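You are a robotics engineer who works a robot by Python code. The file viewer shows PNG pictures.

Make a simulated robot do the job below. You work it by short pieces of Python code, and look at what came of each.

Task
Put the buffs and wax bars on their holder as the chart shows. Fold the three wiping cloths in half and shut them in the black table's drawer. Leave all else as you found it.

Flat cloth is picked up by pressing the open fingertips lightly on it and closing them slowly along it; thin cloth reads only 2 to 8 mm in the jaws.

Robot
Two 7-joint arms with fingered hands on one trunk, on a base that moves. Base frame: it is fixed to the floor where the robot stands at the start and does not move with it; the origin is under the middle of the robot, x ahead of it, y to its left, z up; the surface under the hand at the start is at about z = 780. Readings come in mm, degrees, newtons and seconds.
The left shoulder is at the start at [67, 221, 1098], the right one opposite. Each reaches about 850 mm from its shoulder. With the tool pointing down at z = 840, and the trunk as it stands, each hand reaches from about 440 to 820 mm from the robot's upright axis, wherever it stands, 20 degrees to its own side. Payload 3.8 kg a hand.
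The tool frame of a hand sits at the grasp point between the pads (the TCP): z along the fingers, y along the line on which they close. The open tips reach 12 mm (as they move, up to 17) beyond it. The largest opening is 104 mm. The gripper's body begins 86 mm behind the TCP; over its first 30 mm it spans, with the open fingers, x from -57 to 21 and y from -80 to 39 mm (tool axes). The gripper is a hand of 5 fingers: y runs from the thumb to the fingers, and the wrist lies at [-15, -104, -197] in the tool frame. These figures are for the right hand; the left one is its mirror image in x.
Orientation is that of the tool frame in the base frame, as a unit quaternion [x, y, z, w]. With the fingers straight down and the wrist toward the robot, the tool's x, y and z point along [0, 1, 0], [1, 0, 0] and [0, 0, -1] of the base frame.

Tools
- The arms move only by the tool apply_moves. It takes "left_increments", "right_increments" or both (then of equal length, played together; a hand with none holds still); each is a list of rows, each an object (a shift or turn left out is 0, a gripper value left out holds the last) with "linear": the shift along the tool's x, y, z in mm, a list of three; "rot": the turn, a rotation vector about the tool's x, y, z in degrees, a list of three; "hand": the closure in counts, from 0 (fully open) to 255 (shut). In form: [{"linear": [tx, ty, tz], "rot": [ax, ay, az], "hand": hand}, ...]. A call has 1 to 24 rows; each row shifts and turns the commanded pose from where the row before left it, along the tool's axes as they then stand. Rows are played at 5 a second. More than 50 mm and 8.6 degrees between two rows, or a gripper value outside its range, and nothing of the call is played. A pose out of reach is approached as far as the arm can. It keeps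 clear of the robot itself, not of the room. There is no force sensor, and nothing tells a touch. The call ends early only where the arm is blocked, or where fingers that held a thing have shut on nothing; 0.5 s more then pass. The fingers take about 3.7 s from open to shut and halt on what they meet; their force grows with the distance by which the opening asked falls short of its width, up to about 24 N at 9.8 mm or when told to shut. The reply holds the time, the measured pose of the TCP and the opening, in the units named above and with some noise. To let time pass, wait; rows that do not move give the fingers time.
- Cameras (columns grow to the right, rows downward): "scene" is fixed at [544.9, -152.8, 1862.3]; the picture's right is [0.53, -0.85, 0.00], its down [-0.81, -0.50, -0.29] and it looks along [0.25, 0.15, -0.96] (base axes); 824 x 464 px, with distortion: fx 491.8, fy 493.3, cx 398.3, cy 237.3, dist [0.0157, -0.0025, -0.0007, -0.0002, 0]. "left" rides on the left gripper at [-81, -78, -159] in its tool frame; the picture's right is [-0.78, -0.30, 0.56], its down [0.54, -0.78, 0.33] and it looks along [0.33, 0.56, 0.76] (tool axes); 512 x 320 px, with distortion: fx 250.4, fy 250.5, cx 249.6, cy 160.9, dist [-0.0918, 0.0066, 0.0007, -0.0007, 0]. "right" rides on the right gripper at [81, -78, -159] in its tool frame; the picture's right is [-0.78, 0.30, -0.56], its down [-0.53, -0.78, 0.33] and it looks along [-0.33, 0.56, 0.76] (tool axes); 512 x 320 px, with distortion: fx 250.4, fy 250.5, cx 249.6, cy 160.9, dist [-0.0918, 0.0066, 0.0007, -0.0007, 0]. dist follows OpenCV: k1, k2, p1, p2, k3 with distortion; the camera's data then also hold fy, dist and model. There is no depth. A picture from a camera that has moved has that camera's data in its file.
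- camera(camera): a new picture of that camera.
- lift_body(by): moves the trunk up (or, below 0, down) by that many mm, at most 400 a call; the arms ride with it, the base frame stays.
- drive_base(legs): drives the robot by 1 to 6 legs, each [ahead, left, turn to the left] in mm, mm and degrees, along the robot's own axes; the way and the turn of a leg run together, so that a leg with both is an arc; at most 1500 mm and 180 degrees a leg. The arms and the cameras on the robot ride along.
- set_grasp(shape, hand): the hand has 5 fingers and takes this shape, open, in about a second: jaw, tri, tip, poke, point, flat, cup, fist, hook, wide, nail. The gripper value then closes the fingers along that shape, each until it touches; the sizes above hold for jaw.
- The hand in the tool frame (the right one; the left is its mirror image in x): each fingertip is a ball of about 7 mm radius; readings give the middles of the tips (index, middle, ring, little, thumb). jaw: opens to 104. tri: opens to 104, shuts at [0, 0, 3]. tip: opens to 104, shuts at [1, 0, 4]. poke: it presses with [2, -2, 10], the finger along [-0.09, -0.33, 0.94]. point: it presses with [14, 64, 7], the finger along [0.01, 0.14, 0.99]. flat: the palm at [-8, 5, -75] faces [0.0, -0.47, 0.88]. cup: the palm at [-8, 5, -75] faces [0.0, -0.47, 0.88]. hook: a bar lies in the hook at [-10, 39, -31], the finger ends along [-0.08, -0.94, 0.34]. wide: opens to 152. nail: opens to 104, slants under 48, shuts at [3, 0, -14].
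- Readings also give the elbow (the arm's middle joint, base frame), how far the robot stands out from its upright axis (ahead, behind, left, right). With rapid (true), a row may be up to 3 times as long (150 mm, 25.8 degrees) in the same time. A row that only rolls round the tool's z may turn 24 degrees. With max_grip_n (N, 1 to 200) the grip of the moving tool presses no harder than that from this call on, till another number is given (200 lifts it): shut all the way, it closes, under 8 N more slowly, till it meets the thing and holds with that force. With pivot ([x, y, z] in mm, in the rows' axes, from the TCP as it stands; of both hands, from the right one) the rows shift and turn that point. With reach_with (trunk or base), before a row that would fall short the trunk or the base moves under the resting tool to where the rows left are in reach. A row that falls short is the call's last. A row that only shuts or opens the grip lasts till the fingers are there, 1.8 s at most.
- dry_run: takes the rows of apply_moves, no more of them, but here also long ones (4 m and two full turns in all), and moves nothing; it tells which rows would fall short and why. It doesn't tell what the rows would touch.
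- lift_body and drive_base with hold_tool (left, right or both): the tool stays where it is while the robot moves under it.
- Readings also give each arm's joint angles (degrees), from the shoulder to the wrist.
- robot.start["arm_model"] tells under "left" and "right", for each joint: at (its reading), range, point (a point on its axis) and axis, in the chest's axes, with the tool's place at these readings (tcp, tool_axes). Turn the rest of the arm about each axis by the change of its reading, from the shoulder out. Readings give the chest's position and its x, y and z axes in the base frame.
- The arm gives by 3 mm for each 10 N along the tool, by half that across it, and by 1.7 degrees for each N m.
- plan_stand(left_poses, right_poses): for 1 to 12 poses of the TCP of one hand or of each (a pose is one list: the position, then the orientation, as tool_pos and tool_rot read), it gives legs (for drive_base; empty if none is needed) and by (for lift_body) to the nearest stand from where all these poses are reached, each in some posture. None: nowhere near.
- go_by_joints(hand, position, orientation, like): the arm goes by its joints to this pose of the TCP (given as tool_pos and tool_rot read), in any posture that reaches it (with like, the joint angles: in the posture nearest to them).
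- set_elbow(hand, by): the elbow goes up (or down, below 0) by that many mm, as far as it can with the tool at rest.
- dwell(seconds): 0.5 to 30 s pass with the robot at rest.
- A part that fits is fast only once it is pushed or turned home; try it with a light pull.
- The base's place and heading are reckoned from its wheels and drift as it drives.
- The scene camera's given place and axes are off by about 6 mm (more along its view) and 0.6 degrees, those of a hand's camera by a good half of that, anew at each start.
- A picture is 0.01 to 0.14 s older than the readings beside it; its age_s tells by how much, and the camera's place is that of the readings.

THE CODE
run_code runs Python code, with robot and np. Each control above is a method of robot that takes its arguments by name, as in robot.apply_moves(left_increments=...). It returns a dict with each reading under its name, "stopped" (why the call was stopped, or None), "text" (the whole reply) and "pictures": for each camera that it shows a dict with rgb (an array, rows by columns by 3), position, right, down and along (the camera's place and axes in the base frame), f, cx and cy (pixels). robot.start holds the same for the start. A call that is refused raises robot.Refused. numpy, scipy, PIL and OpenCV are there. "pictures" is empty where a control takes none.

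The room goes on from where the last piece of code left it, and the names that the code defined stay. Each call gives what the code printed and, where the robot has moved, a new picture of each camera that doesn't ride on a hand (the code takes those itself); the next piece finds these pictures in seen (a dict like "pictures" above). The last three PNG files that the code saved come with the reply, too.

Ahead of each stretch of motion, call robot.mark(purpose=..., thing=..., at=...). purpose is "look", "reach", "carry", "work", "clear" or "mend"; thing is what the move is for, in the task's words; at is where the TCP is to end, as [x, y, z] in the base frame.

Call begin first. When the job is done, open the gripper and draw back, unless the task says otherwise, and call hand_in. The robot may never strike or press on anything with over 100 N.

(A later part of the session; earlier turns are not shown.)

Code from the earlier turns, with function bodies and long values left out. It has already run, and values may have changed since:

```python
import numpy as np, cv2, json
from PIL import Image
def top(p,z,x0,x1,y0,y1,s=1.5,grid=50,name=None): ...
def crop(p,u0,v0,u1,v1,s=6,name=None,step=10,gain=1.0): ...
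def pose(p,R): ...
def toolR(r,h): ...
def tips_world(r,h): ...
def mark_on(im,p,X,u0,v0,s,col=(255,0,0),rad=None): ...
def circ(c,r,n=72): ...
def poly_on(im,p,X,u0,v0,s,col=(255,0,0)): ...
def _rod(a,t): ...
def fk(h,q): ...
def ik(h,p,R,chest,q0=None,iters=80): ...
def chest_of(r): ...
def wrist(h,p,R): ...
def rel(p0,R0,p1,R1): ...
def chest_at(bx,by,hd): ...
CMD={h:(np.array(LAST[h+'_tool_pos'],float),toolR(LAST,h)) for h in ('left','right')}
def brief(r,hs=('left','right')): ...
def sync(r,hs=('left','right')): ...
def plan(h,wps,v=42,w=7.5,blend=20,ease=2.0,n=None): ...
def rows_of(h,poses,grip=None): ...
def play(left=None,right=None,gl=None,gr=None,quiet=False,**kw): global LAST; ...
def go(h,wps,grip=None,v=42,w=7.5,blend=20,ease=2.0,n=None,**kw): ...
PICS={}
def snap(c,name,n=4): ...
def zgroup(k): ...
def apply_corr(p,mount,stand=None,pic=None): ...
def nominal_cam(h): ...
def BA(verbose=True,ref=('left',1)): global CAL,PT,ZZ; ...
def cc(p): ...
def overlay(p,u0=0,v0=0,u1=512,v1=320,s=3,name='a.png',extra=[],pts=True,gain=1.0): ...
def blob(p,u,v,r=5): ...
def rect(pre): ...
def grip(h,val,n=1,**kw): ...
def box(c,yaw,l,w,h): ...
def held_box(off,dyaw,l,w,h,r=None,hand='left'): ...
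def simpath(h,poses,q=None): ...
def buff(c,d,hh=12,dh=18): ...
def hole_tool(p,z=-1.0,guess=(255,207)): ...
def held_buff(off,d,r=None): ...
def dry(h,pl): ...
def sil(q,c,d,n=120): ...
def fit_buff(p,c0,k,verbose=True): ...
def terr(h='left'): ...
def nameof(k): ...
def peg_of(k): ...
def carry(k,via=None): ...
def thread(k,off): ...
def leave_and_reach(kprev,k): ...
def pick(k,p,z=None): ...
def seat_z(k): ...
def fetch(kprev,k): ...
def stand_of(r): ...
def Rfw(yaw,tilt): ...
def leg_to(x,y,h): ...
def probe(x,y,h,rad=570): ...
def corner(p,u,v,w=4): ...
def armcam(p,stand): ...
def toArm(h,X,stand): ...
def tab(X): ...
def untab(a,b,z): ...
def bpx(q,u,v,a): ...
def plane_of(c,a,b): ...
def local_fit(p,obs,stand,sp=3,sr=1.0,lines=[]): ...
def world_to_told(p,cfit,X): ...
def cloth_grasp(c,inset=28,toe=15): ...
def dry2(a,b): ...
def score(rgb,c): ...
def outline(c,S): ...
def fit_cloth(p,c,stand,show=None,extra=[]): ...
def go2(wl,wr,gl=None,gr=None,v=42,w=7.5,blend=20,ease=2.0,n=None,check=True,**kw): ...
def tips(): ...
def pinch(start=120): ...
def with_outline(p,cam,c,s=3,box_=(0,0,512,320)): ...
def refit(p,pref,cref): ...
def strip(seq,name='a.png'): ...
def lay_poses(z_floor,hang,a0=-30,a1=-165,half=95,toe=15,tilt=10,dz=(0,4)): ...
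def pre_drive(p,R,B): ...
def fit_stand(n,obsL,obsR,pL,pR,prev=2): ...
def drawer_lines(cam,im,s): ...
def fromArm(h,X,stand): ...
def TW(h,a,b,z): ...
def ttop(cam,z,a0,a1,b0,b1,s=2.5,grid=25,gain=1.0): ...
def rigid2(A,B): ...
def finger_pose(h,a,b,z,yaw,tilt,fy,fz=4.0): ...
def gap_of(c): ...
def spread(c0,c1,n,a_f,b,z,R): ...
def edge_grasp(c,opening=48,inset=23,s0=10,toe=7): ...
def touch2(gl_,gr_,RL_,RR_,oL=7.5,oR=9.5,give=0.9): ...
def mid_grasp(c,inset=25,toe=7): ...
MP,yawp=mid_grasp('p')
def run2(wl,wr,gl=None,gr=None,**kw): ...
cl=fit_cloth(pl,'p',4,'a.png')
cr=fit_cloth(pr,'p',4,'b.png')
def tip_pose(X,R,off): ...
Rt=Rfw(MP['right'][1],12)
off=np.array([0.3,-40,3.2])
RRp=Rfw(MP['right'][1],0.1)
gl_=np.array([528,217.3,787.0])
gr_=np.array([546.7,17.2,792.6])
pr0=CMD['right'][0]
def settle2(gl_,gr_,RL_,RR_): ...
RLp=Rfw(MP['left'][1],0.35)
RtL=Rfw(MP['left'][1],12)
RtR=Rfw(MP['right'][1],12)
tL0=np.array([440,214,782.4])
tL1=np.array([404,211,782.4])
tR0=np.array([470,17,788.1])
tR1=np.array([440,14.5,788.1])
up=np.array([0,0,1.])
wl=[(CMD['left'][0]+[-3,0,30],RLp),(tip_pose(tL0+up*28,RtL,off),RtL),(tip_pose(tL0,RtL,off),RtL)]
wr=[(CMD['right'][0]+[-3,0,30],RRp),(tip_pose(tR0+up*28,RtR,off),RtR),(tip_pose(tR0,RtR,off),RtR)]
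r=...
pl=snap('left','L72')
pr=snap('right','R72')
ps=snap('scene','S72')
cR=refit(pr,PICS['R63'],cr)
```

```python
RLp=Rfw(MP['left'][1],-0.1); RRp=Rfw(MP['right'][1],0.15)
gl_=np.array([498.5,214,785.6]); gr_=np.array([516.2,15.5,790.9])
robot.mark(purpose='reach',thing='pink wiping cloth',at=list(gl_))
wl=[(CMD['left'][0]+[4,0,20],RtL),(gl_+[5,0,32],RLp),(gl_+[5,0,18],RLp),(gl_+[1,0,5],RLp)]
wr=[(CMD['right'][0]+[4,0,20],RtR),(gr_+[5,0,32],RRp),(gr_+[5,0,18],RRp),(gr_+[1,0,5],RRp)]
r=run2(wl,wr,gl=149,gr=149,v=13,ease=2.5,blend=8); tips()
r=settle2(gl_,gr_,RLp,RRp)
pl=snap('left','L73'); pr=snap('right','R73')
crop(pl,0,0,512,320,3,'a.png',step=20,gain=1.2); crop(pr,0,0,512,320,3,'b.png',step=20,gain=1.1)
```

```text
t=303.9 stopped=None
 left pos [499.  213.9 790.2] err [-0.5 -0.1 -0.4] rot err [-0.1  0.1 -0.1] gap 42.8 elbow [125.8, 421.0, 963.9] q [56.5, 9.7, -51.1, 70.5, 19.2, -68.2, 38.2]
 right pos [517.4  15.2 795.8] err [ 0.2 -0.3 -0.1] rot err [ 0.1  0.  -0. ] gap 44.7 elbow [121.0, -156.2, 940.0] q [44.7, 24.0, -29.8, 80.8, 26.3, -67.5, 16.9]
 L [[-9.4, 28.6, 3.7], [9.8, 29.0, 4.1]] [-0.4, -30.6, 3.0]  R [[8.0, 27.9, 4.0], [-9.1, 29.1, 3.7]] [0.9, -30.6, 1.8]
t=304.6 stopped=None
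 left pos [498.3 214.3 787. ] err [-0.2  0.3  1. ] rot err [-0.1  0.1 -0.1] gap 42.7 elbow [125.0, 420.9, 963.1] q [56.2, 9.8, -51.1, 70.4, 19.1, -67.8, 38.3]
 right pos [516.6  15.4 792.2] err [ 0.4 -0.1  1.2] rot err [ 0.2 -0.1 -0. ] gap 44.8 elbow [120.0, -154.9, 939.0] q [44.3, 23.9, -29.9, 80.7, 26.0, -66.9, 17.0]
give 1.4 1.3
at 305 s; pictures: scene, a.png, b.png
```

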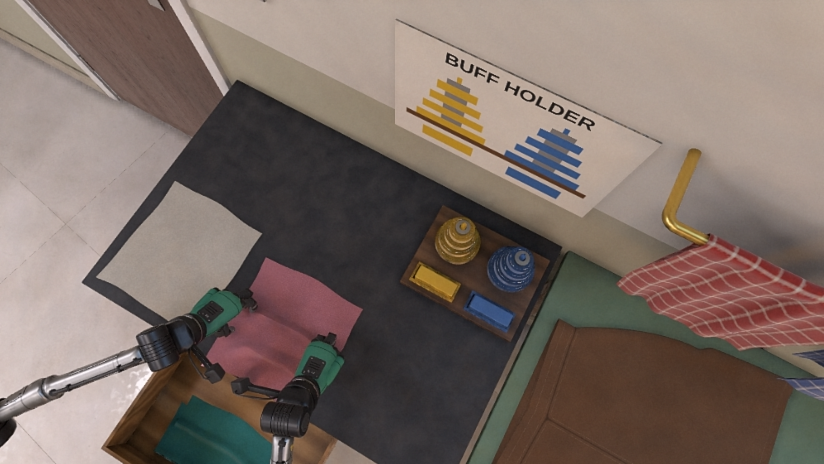

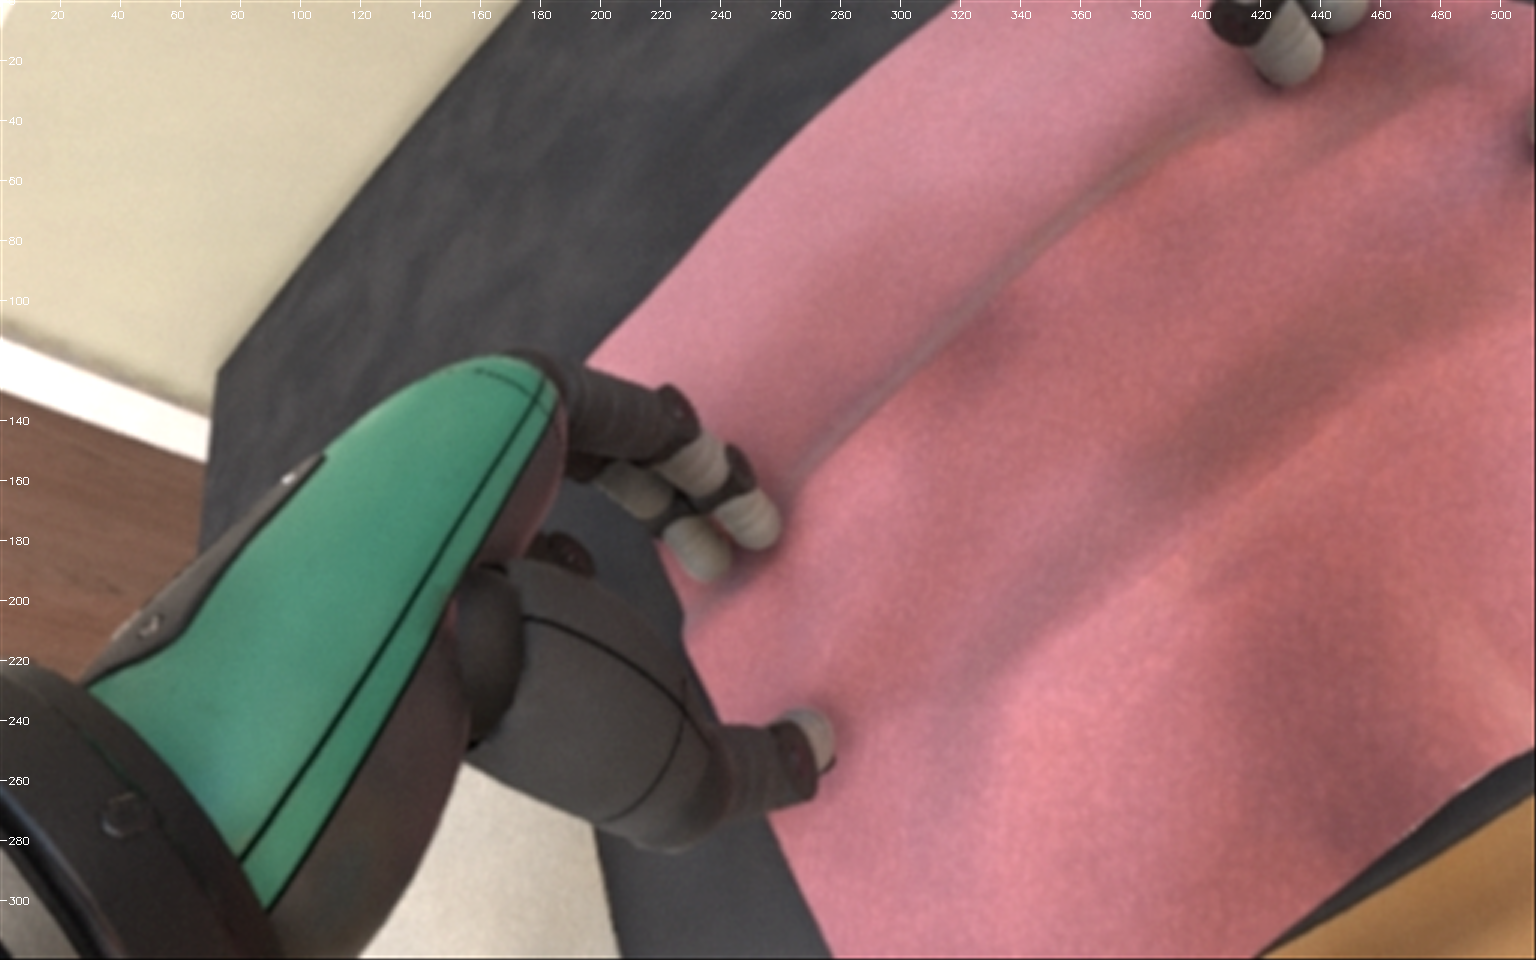

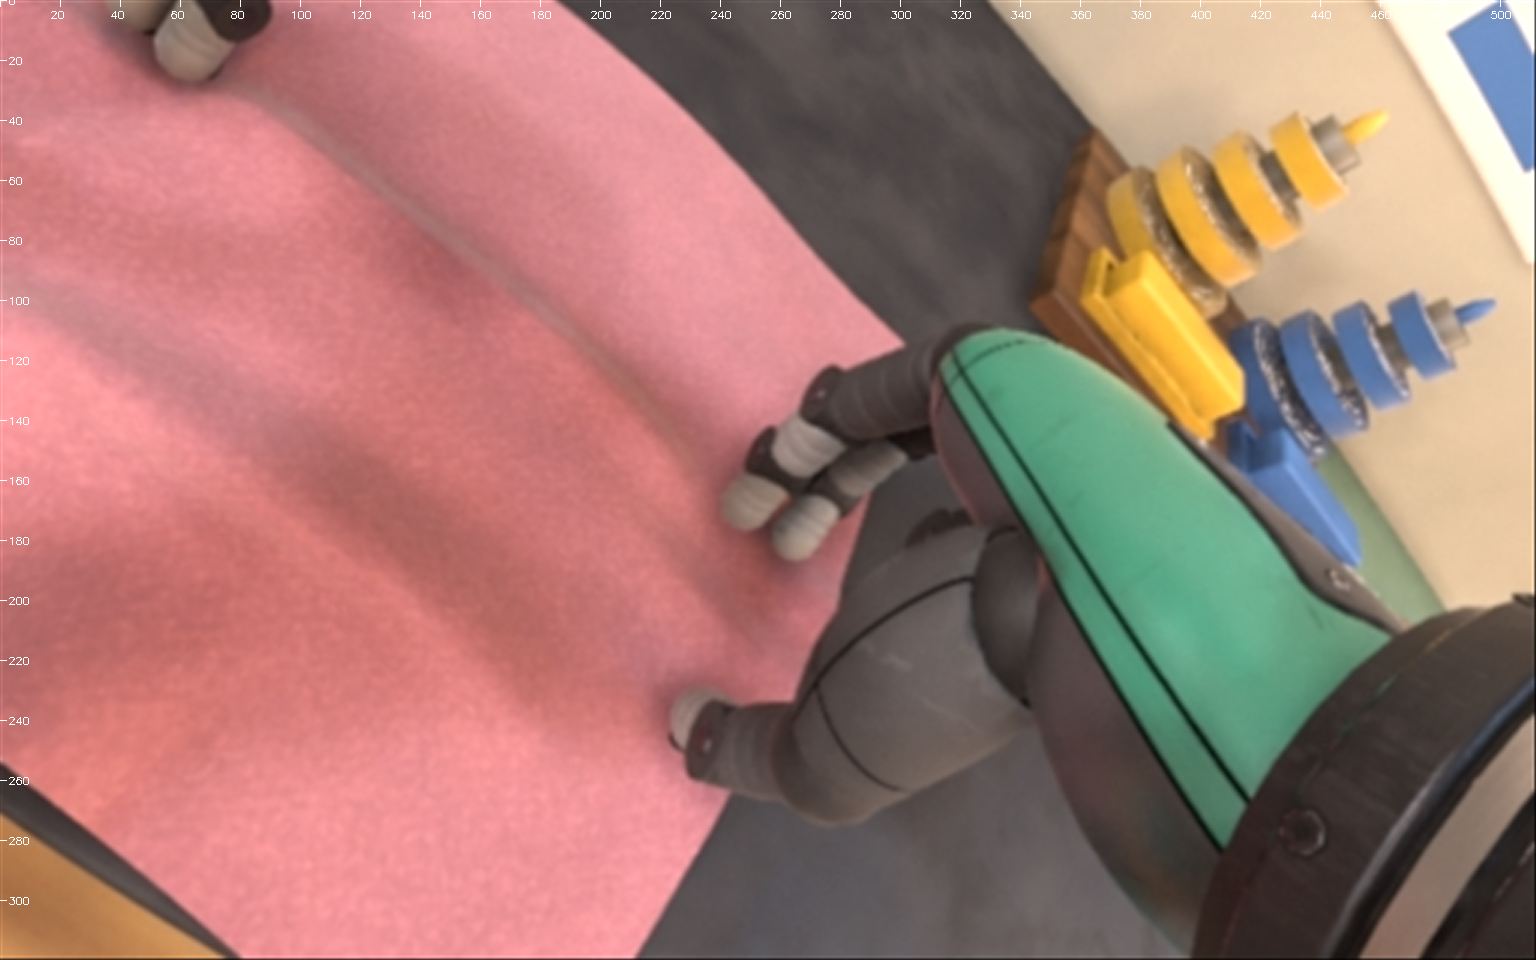

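```python
robot.mark(purpose='work',thing='pink wiping cloth (pinch the midline)',at=list(gl_))
a=(CMD['left'][0]+[0,0,0.4],RLp); b=(CMD['right'][0]+[0,0,0.4],Rfw(MP['right'][1],0.3))
r=play(left=[a,a],right=[b,b],gl=[255,255],gr=[255,255]); tips()
if max(r['left_finger_gap'],r['right_finger_gap'])>6:
    r=play(left=[CMD['left']]*3,right=[CMD['right']]*3,gl=255,gr=255); tips()
pl=snap('left','L74'); pr=snap('right','R74'); ps=snap('scene','S74')
crop(pl,0,0,512,320,3,'a.png',step=20,gain=1.2); crop(pr,0,0,512,320,3,'b.png',step=20,gain=1.1)
cL=refit(pl,PICS['L63'],cl); cR=refit(pr,PICS['R63'],cr)
Image.fromarray(np.hstack([top(cc(ps),781,360,680,-40,290,2.3,25),top(cR,781,360,680,-40,290,2.3,25)])).save('t.png')
```

```text
t=305.5 stopped=None
 left pos [497.2 214.1 787.7] err [-1.3  0.1  1.3] rot err [-0.2  0.2 -0.1] gap 24.2 elbow [125.0, 420.9, 963.1] q [56.2, 9.8, -51.1, 70.5, 19.1, -68.0, 38.3]
 right pos [516.1  15.6 792.3] err [-0.1  0.1  0.9] rot err [ 0.1  0.1 -0. ] gap 32.5 elbow [120.0, -154.9, 939.0] q [44.4, 23.9, -29.9, 80.6, 26.1, -67.1, 17.0]
 L [[-8.4, 20.3, 3.5], [8.6, 19.5, 4.2]] [-0.2, -24.2, 3.3]  R [[7.6, 20.9, 2.8], [-9.3, 21.1, 4.4]] [0.1, -25.2, 3.2]
t=306.6 stopped=None
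 left pos [498.1 214.5 786.7] err [-0.4  0.5  0.3] rot err [-0.1  0.1 -0.1] gap 4.3 elbow [125.0, 420.9, 963.1] q [56.1, 9.8, -51.2, 70.4, 19.0, -67.8, 38.3]
 right pos [517.4  15.3 792.5] err [ 1.2 -0.2  1.1] rot err [ 0.2 -0.1 -0. ] gap 12.2 elbow [120.0, -154.9, 939.0] q [44.4, 23.9, -29.9, 80.6, 26.0, -66.9, 17.0]
 L [[-8.2, -0.1, 3.0], [9.5, 1.2, 2.1]] [-0.8, -13.5, 1.9]  R [[8.8, 5.0, 3.6], [-9.9, 7.5, 3.7]] [0.0, -21.6, 3.4]
at 307 s; pictures: scene, a.png, b.png, t.png
```

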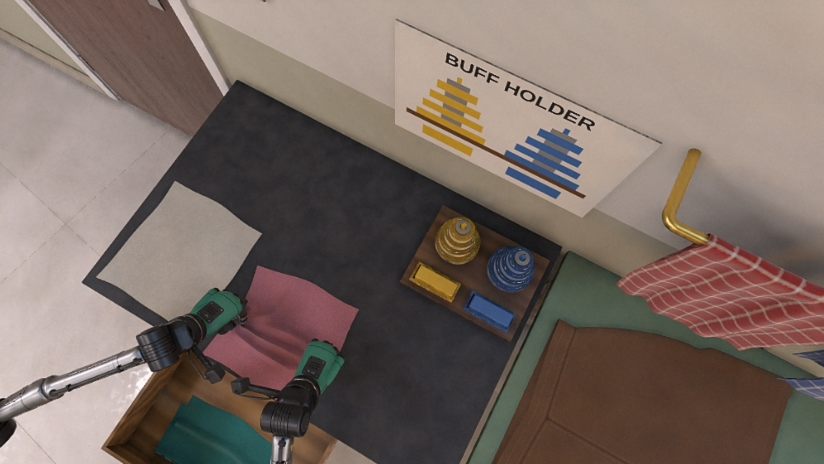

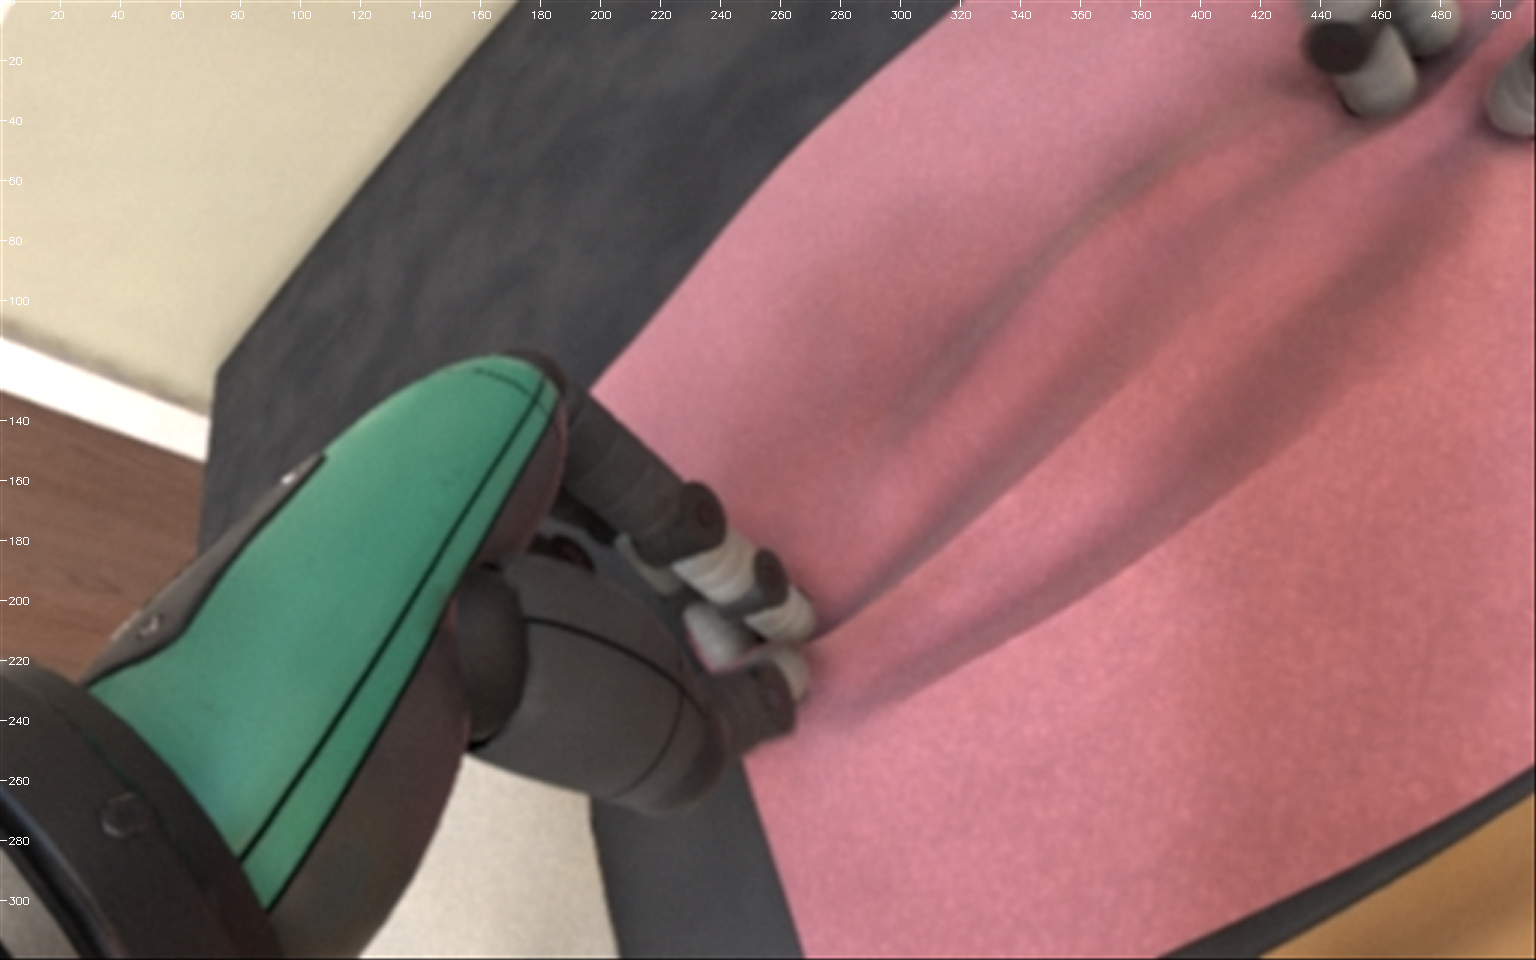

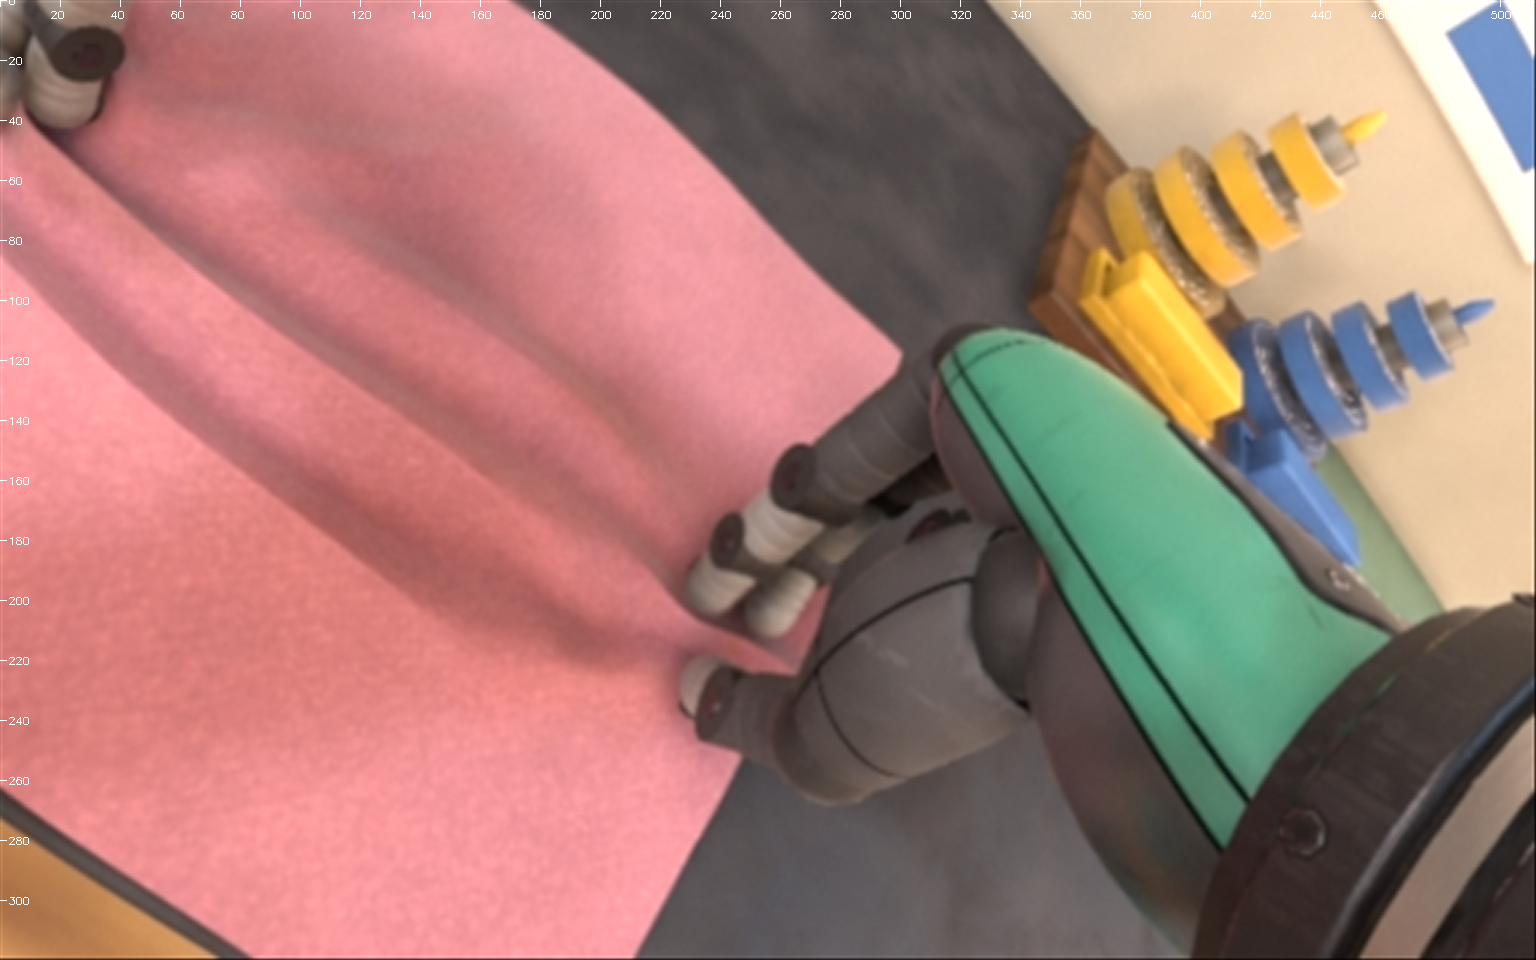

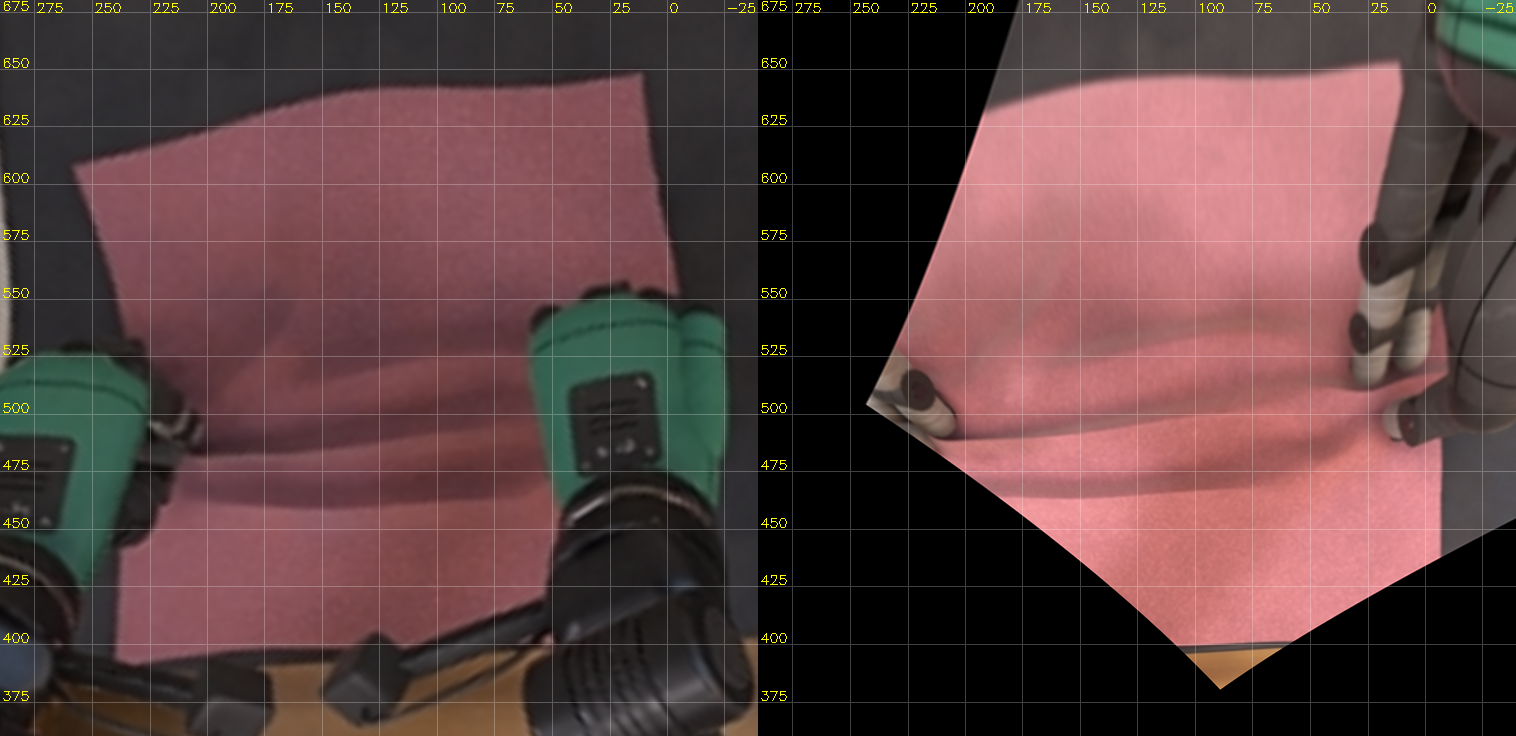

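```python
RLp=CMD['left'][1]; RRp=CMD['right'][1]
r=play(left=[(CMD['left'][0]+[0,0,0.8],RLp)]*2,right=[(CMD['right'][0]+[0,0,1.0],RRp)]*2); tips()
pl=snap('left','L75'); pr=snap('right','R75')
crop(pl,200,150,330,260,9,'a.png',step=20,gain=1.3); crop(pr,180,150,310,260,9,'b.png',step=20,gain=1.1)
```

```text
t=308.7 stopped=None
 left pos [497.7 214.  787.7] err [-0.8  0.   0.5] rot err [-0.1  0.1 -0.1] gap 0.0 elbow [125.0, 420.9, 963.1] q [56.1, 9.8, -51.1, 70.6, 19.0, -68.0, 38.4]
 right pos [516.8  16.3 792.9] err [0.6 0.8 0.5] rot err [ 0.1  0.1 -0. ] gap 0.0 elbow [120.0, -154.9, 939.0] q [44.4, 23.9, -29.9, 80.7, 26.0, -67.2, 17.1]
 L [[-9.1, -1.7, 3.3], [8.4, -1.5, 2.8]] [0.1, -9.8, 1.7]  R [[9.1, -3.2, 2.7], [-9.2, -2.4, 2.7]] [1.0, -12.9, 2.3]
at 309 s; pictures: scene, a.png, b.png
```

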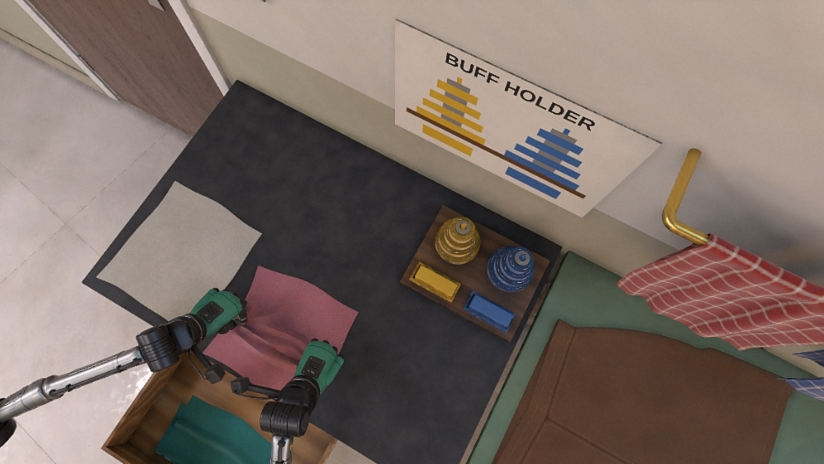

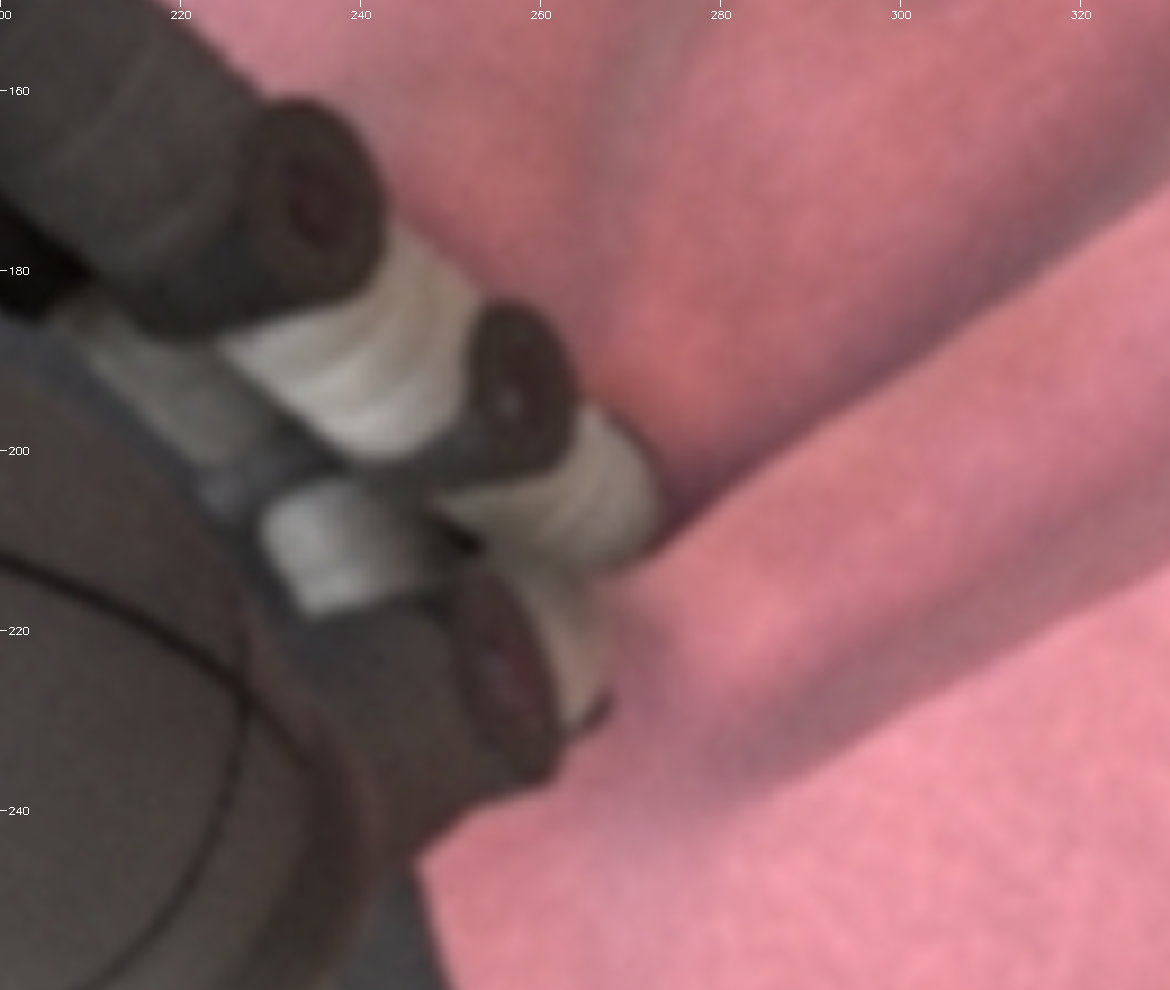

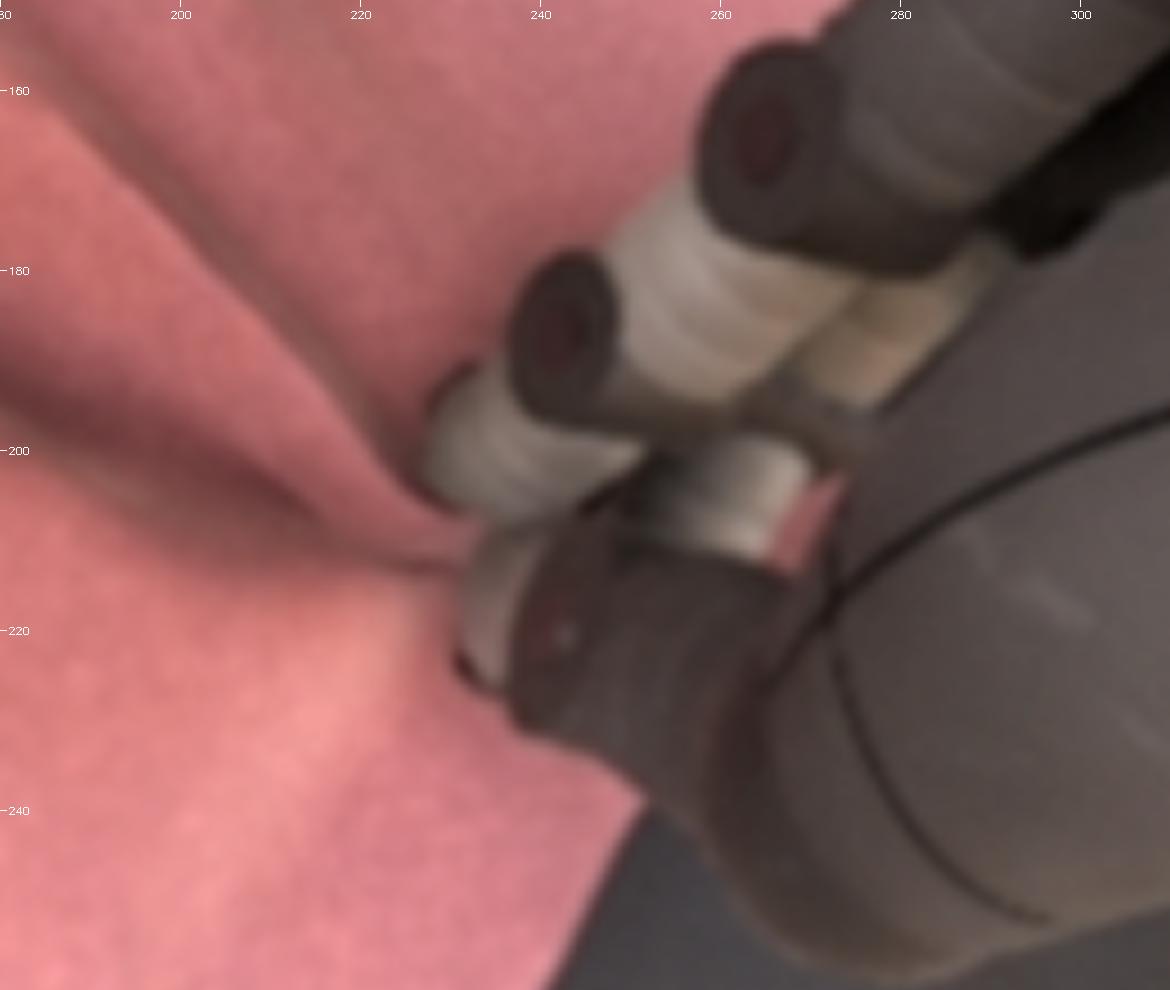

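```python
pL0=CMD['left'][0].copy(); pR0=CMD['right'][0].copy()
robot.mark(purpose='work',thing='pink wiping cloth (fold in half)',at=list(pL0+[0,0,140]))
r=go2([(pL0+[0,0,28],RLp)],[(pR0+[0,0,28],RRp)],v=8); tips()
pl=snap('left','L76'); pr=snap('right','R76'); ps=snap('scene','S76')
crop(pl,0,0,512,320,3,'a.png',step=20,gain=1.2); crop(pr,0,0,512,320,3,'b.png',step=20,gain=1.1)
cL=refit(pl,PICS['L63'],cl); cR=refit(pr,PICS['R63'],cr)
Image.fromarray(np.hstack([top(cc(ps),781,360,680,-40,290,2.3,25),top(cR,781,360,680,-40,290,2.3,25)])).save('t.png')
```

```text
t=310.1 stopped=None
 left pos [498.3 214.2 815.3] err [-0.2  0.2  0.1] rot err [-0.2  0.1  0. ] gap 0.0 elbow [130.1, 425.9, 971.8] q [58.3, 10.7, -51.2, 73.2, 21.0, -71.3, 38.6]
 right pos [516.6  15.9 820.6] err [0.4 0.4 0.2] rot err [ 0.2  0.1 -0. ] gap 0.0 elbow [126.0, -157.1, 945.9] q [45.9, 24.4, -29.2, 83.2, 26.9, -70.9, 17.3]
 L [[-9.1, -1.7, 3.3], [8.4, -1.5, 2.8]] [0.1, -9.8, 1.7]  R [[9.1, -3.2, 2.7], [-9.2, -2.4, 2.7]] [0.4, -12.3, 2.2]
at 310 s; pictures: scene, a.png, b.png, t.png
```

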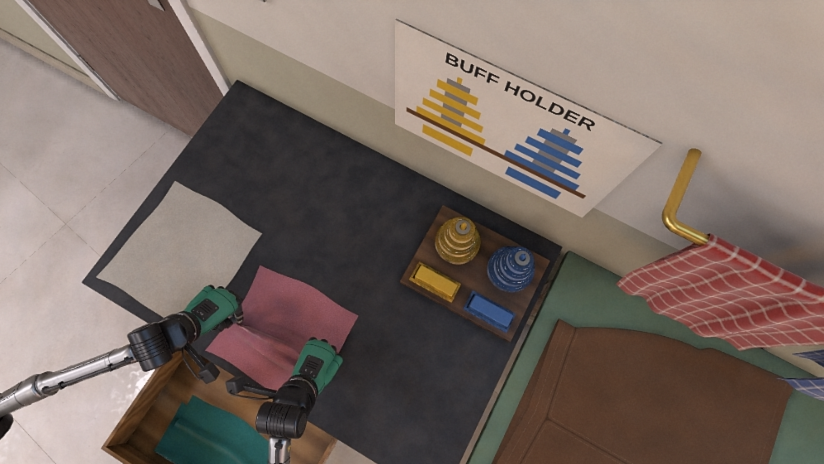

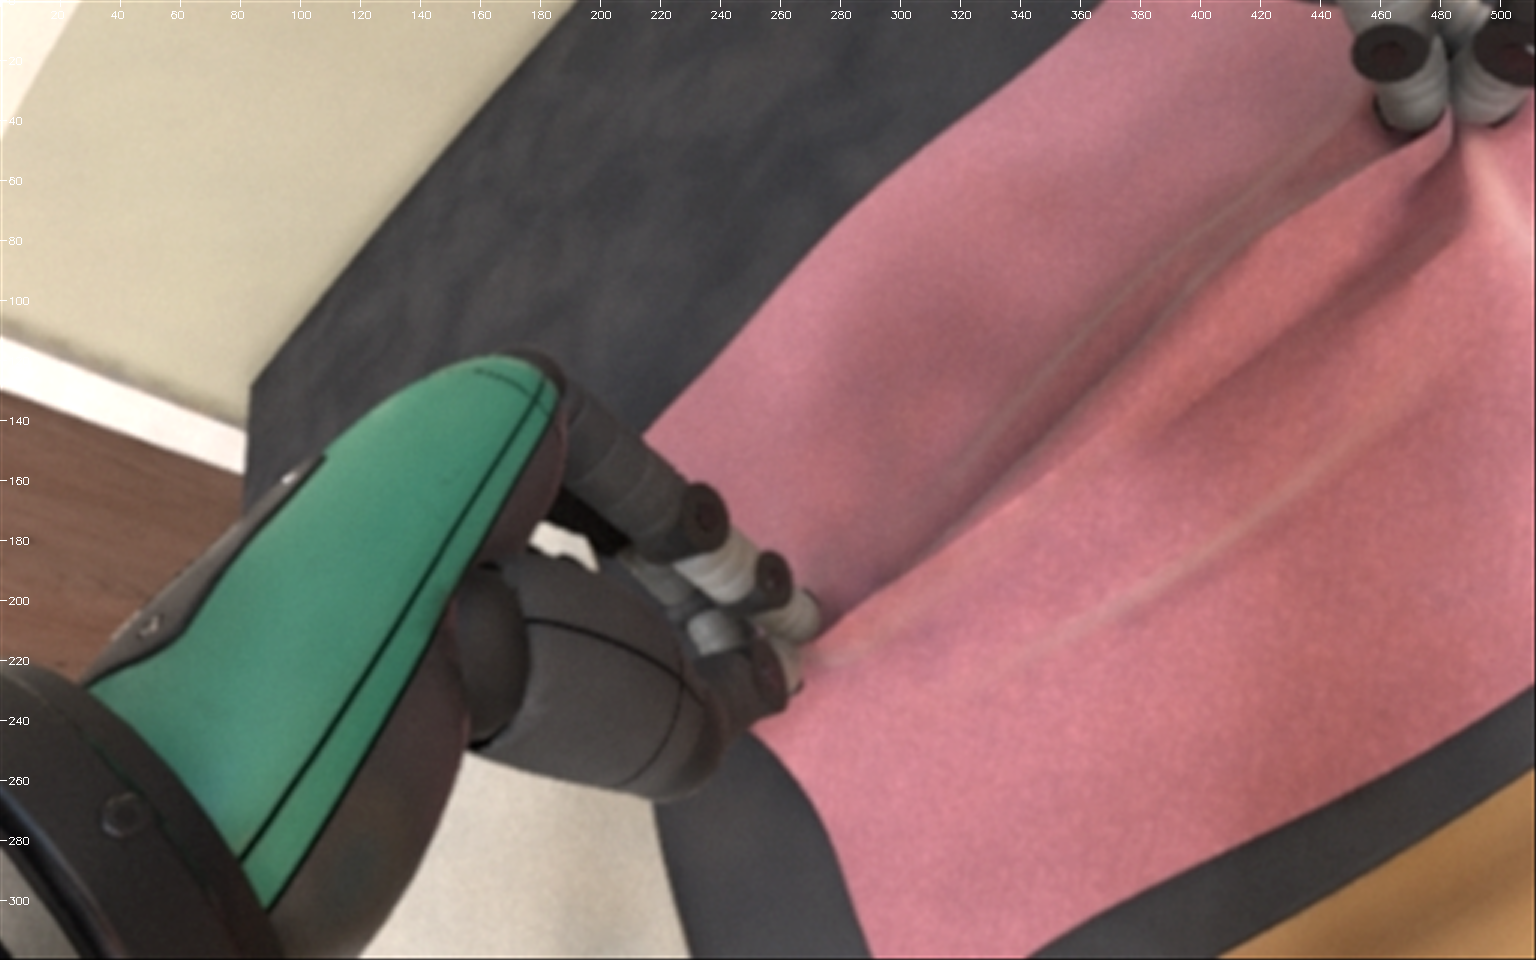

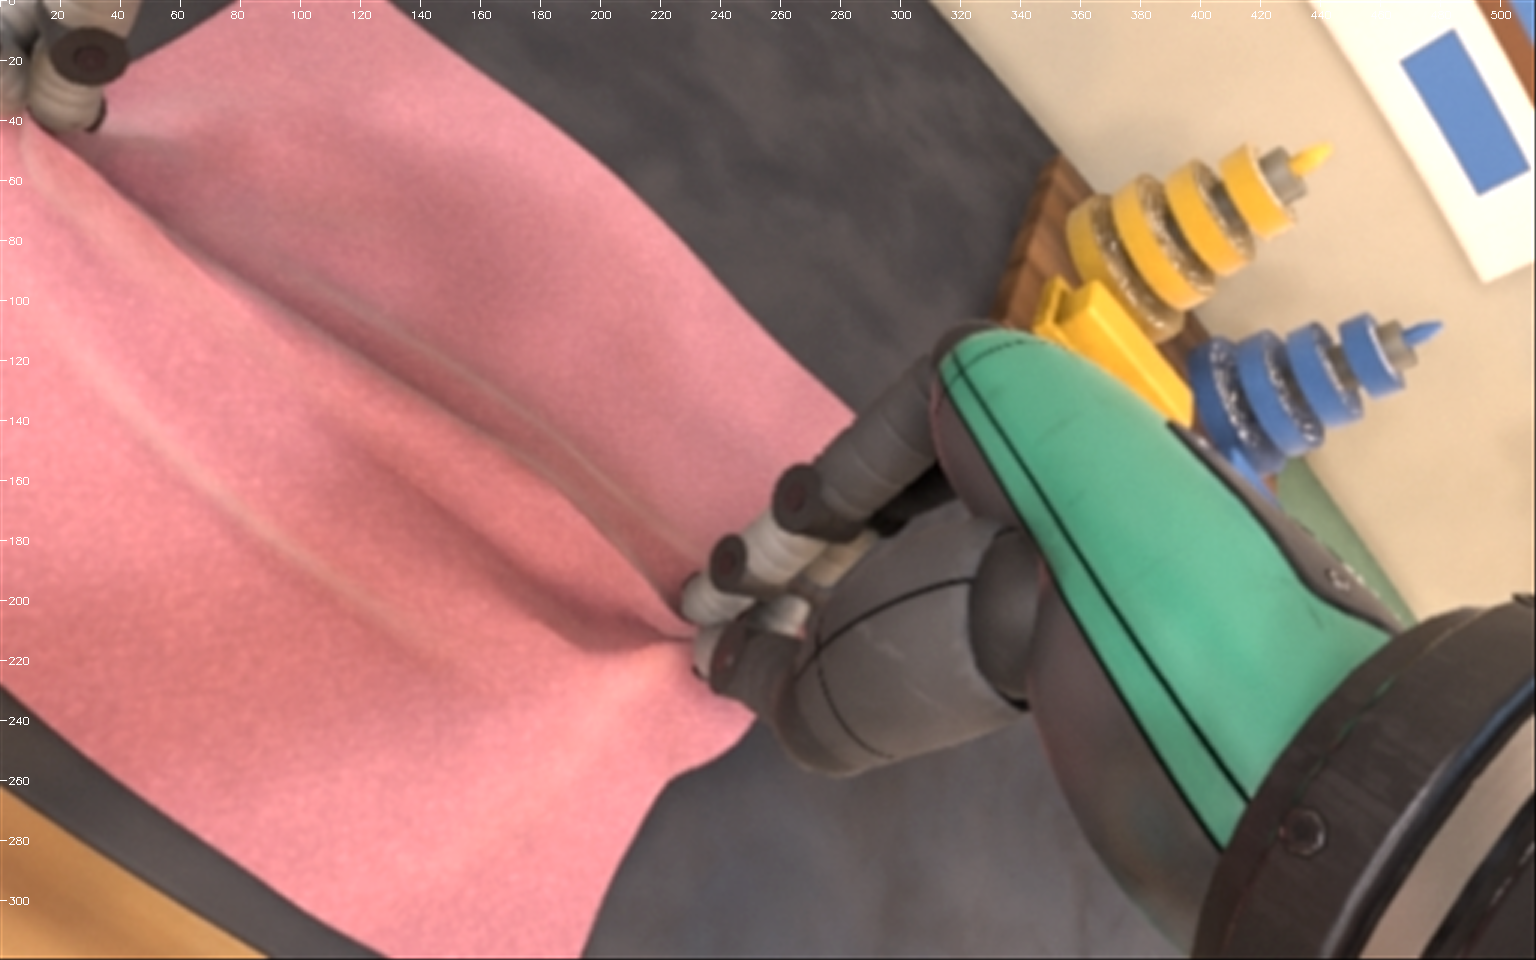

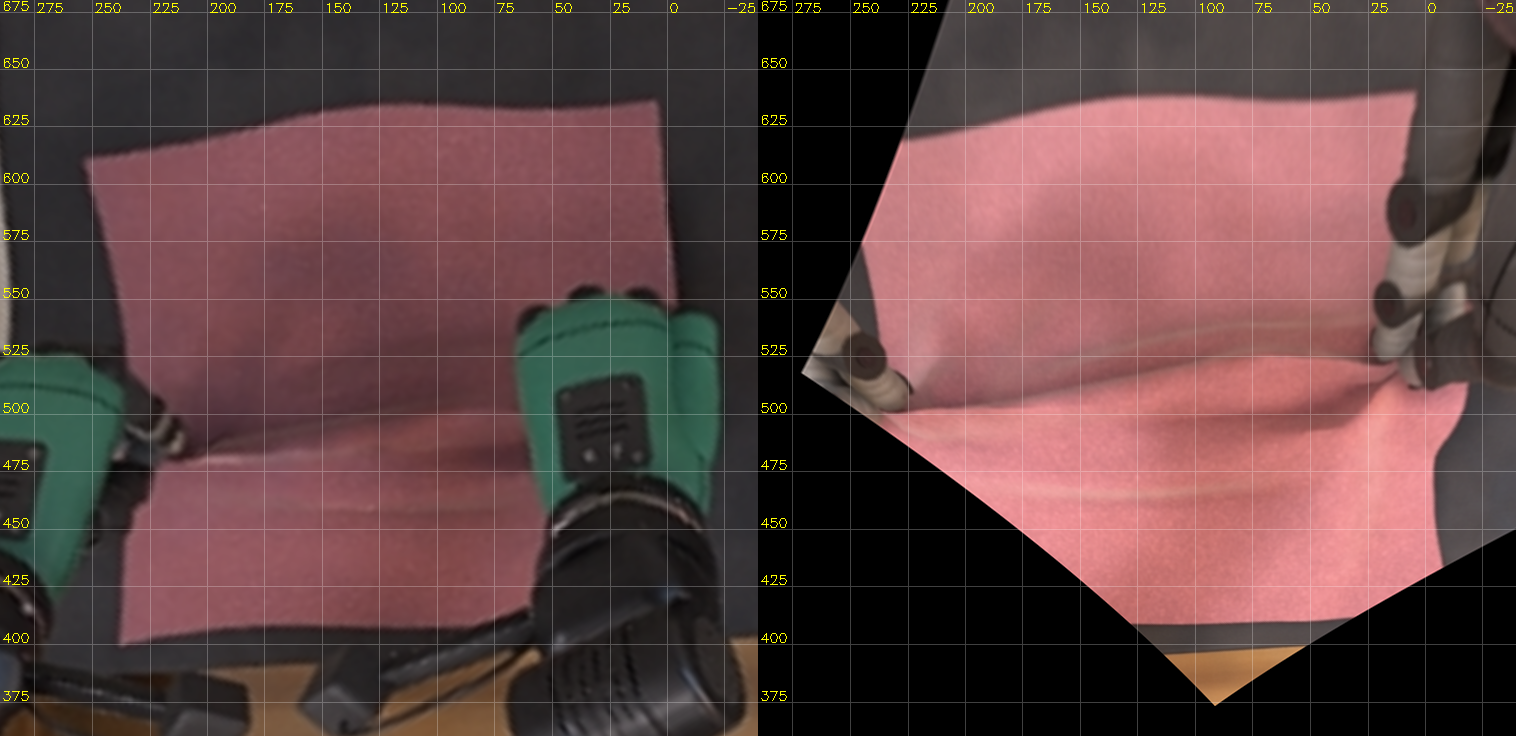

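```python
aL=tab(fromArm('left',CMD['left'][0],4)); aR=tab(fromArm('right',CMD['right'][0],4)); print(aL,aR)
RLd=Rfw(MP['left'][1]-2,0); RRd=Rfw(MP['right'][1]-2,0)
hw=(np.linalg.norm((aL-aR)[:2])+2)/2; bc=8; bL,bR=bc+hw,bc-hw
robot.mark(purpose='carry',thing='pink wiping cloth',at=list(TW('left',-162,bL,687)))
path=[(98,885),(40,935),(-55,935),(-70,875),(-50,805),(-50,778)]
wl=[(TW('left',a_,bL,z_),RLd) for a_,z_ in path]; wr=[(TW('right',a_,bR,z_+2.5),RRd) for a_,z_ in path]
r=go2(wl,wr,v=19,ease=3,blend=25); tips()
pl=snap('left','L77'); pr=snap('right','R77'); ps=snap('scene','S77')
crop(pl,0,0,512,320,3,'a.png',step=20,gain=1.2); crop(pr,0,0,512,320,3,'b.png',step=20,gain=1.1)
```

```text
[106.8  97.7 816.9] [ 112.2 -102.5  818.8]
t=315.8 stopped=None
 left pos [341.  217.7 777.4] err [-0.3  0.1  1. ] rot err [ 0.1 -0.1 -0.1] gap 0.0 elbow [44.1, 501.0, 923.2] q [39.5, 27.5, -56.3, 110.4, 13.0, -79.7, 51.4]
 right pos [353.4  16.4 781.9] err [-0.4  0.3  0.1] rot err [0.4 0.1 0.2] gap 0.0 elbow [7.9, -227.1, 913.1] q [17.4, 37.6, -27.0, 119.5, 19.0, -74.5, 34.2]
 L [[-9.1, -1.7, 3.3], [7.9, -1.2, 3.3]] [0.0, -8.7, 1.8]  R [[9.1, -3.2, 2.7], [-9.2, -2.4, 2.7]] [0.4, -12.3, 2.2]
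at 316 s; pictures: scene, a.png, b.png
```

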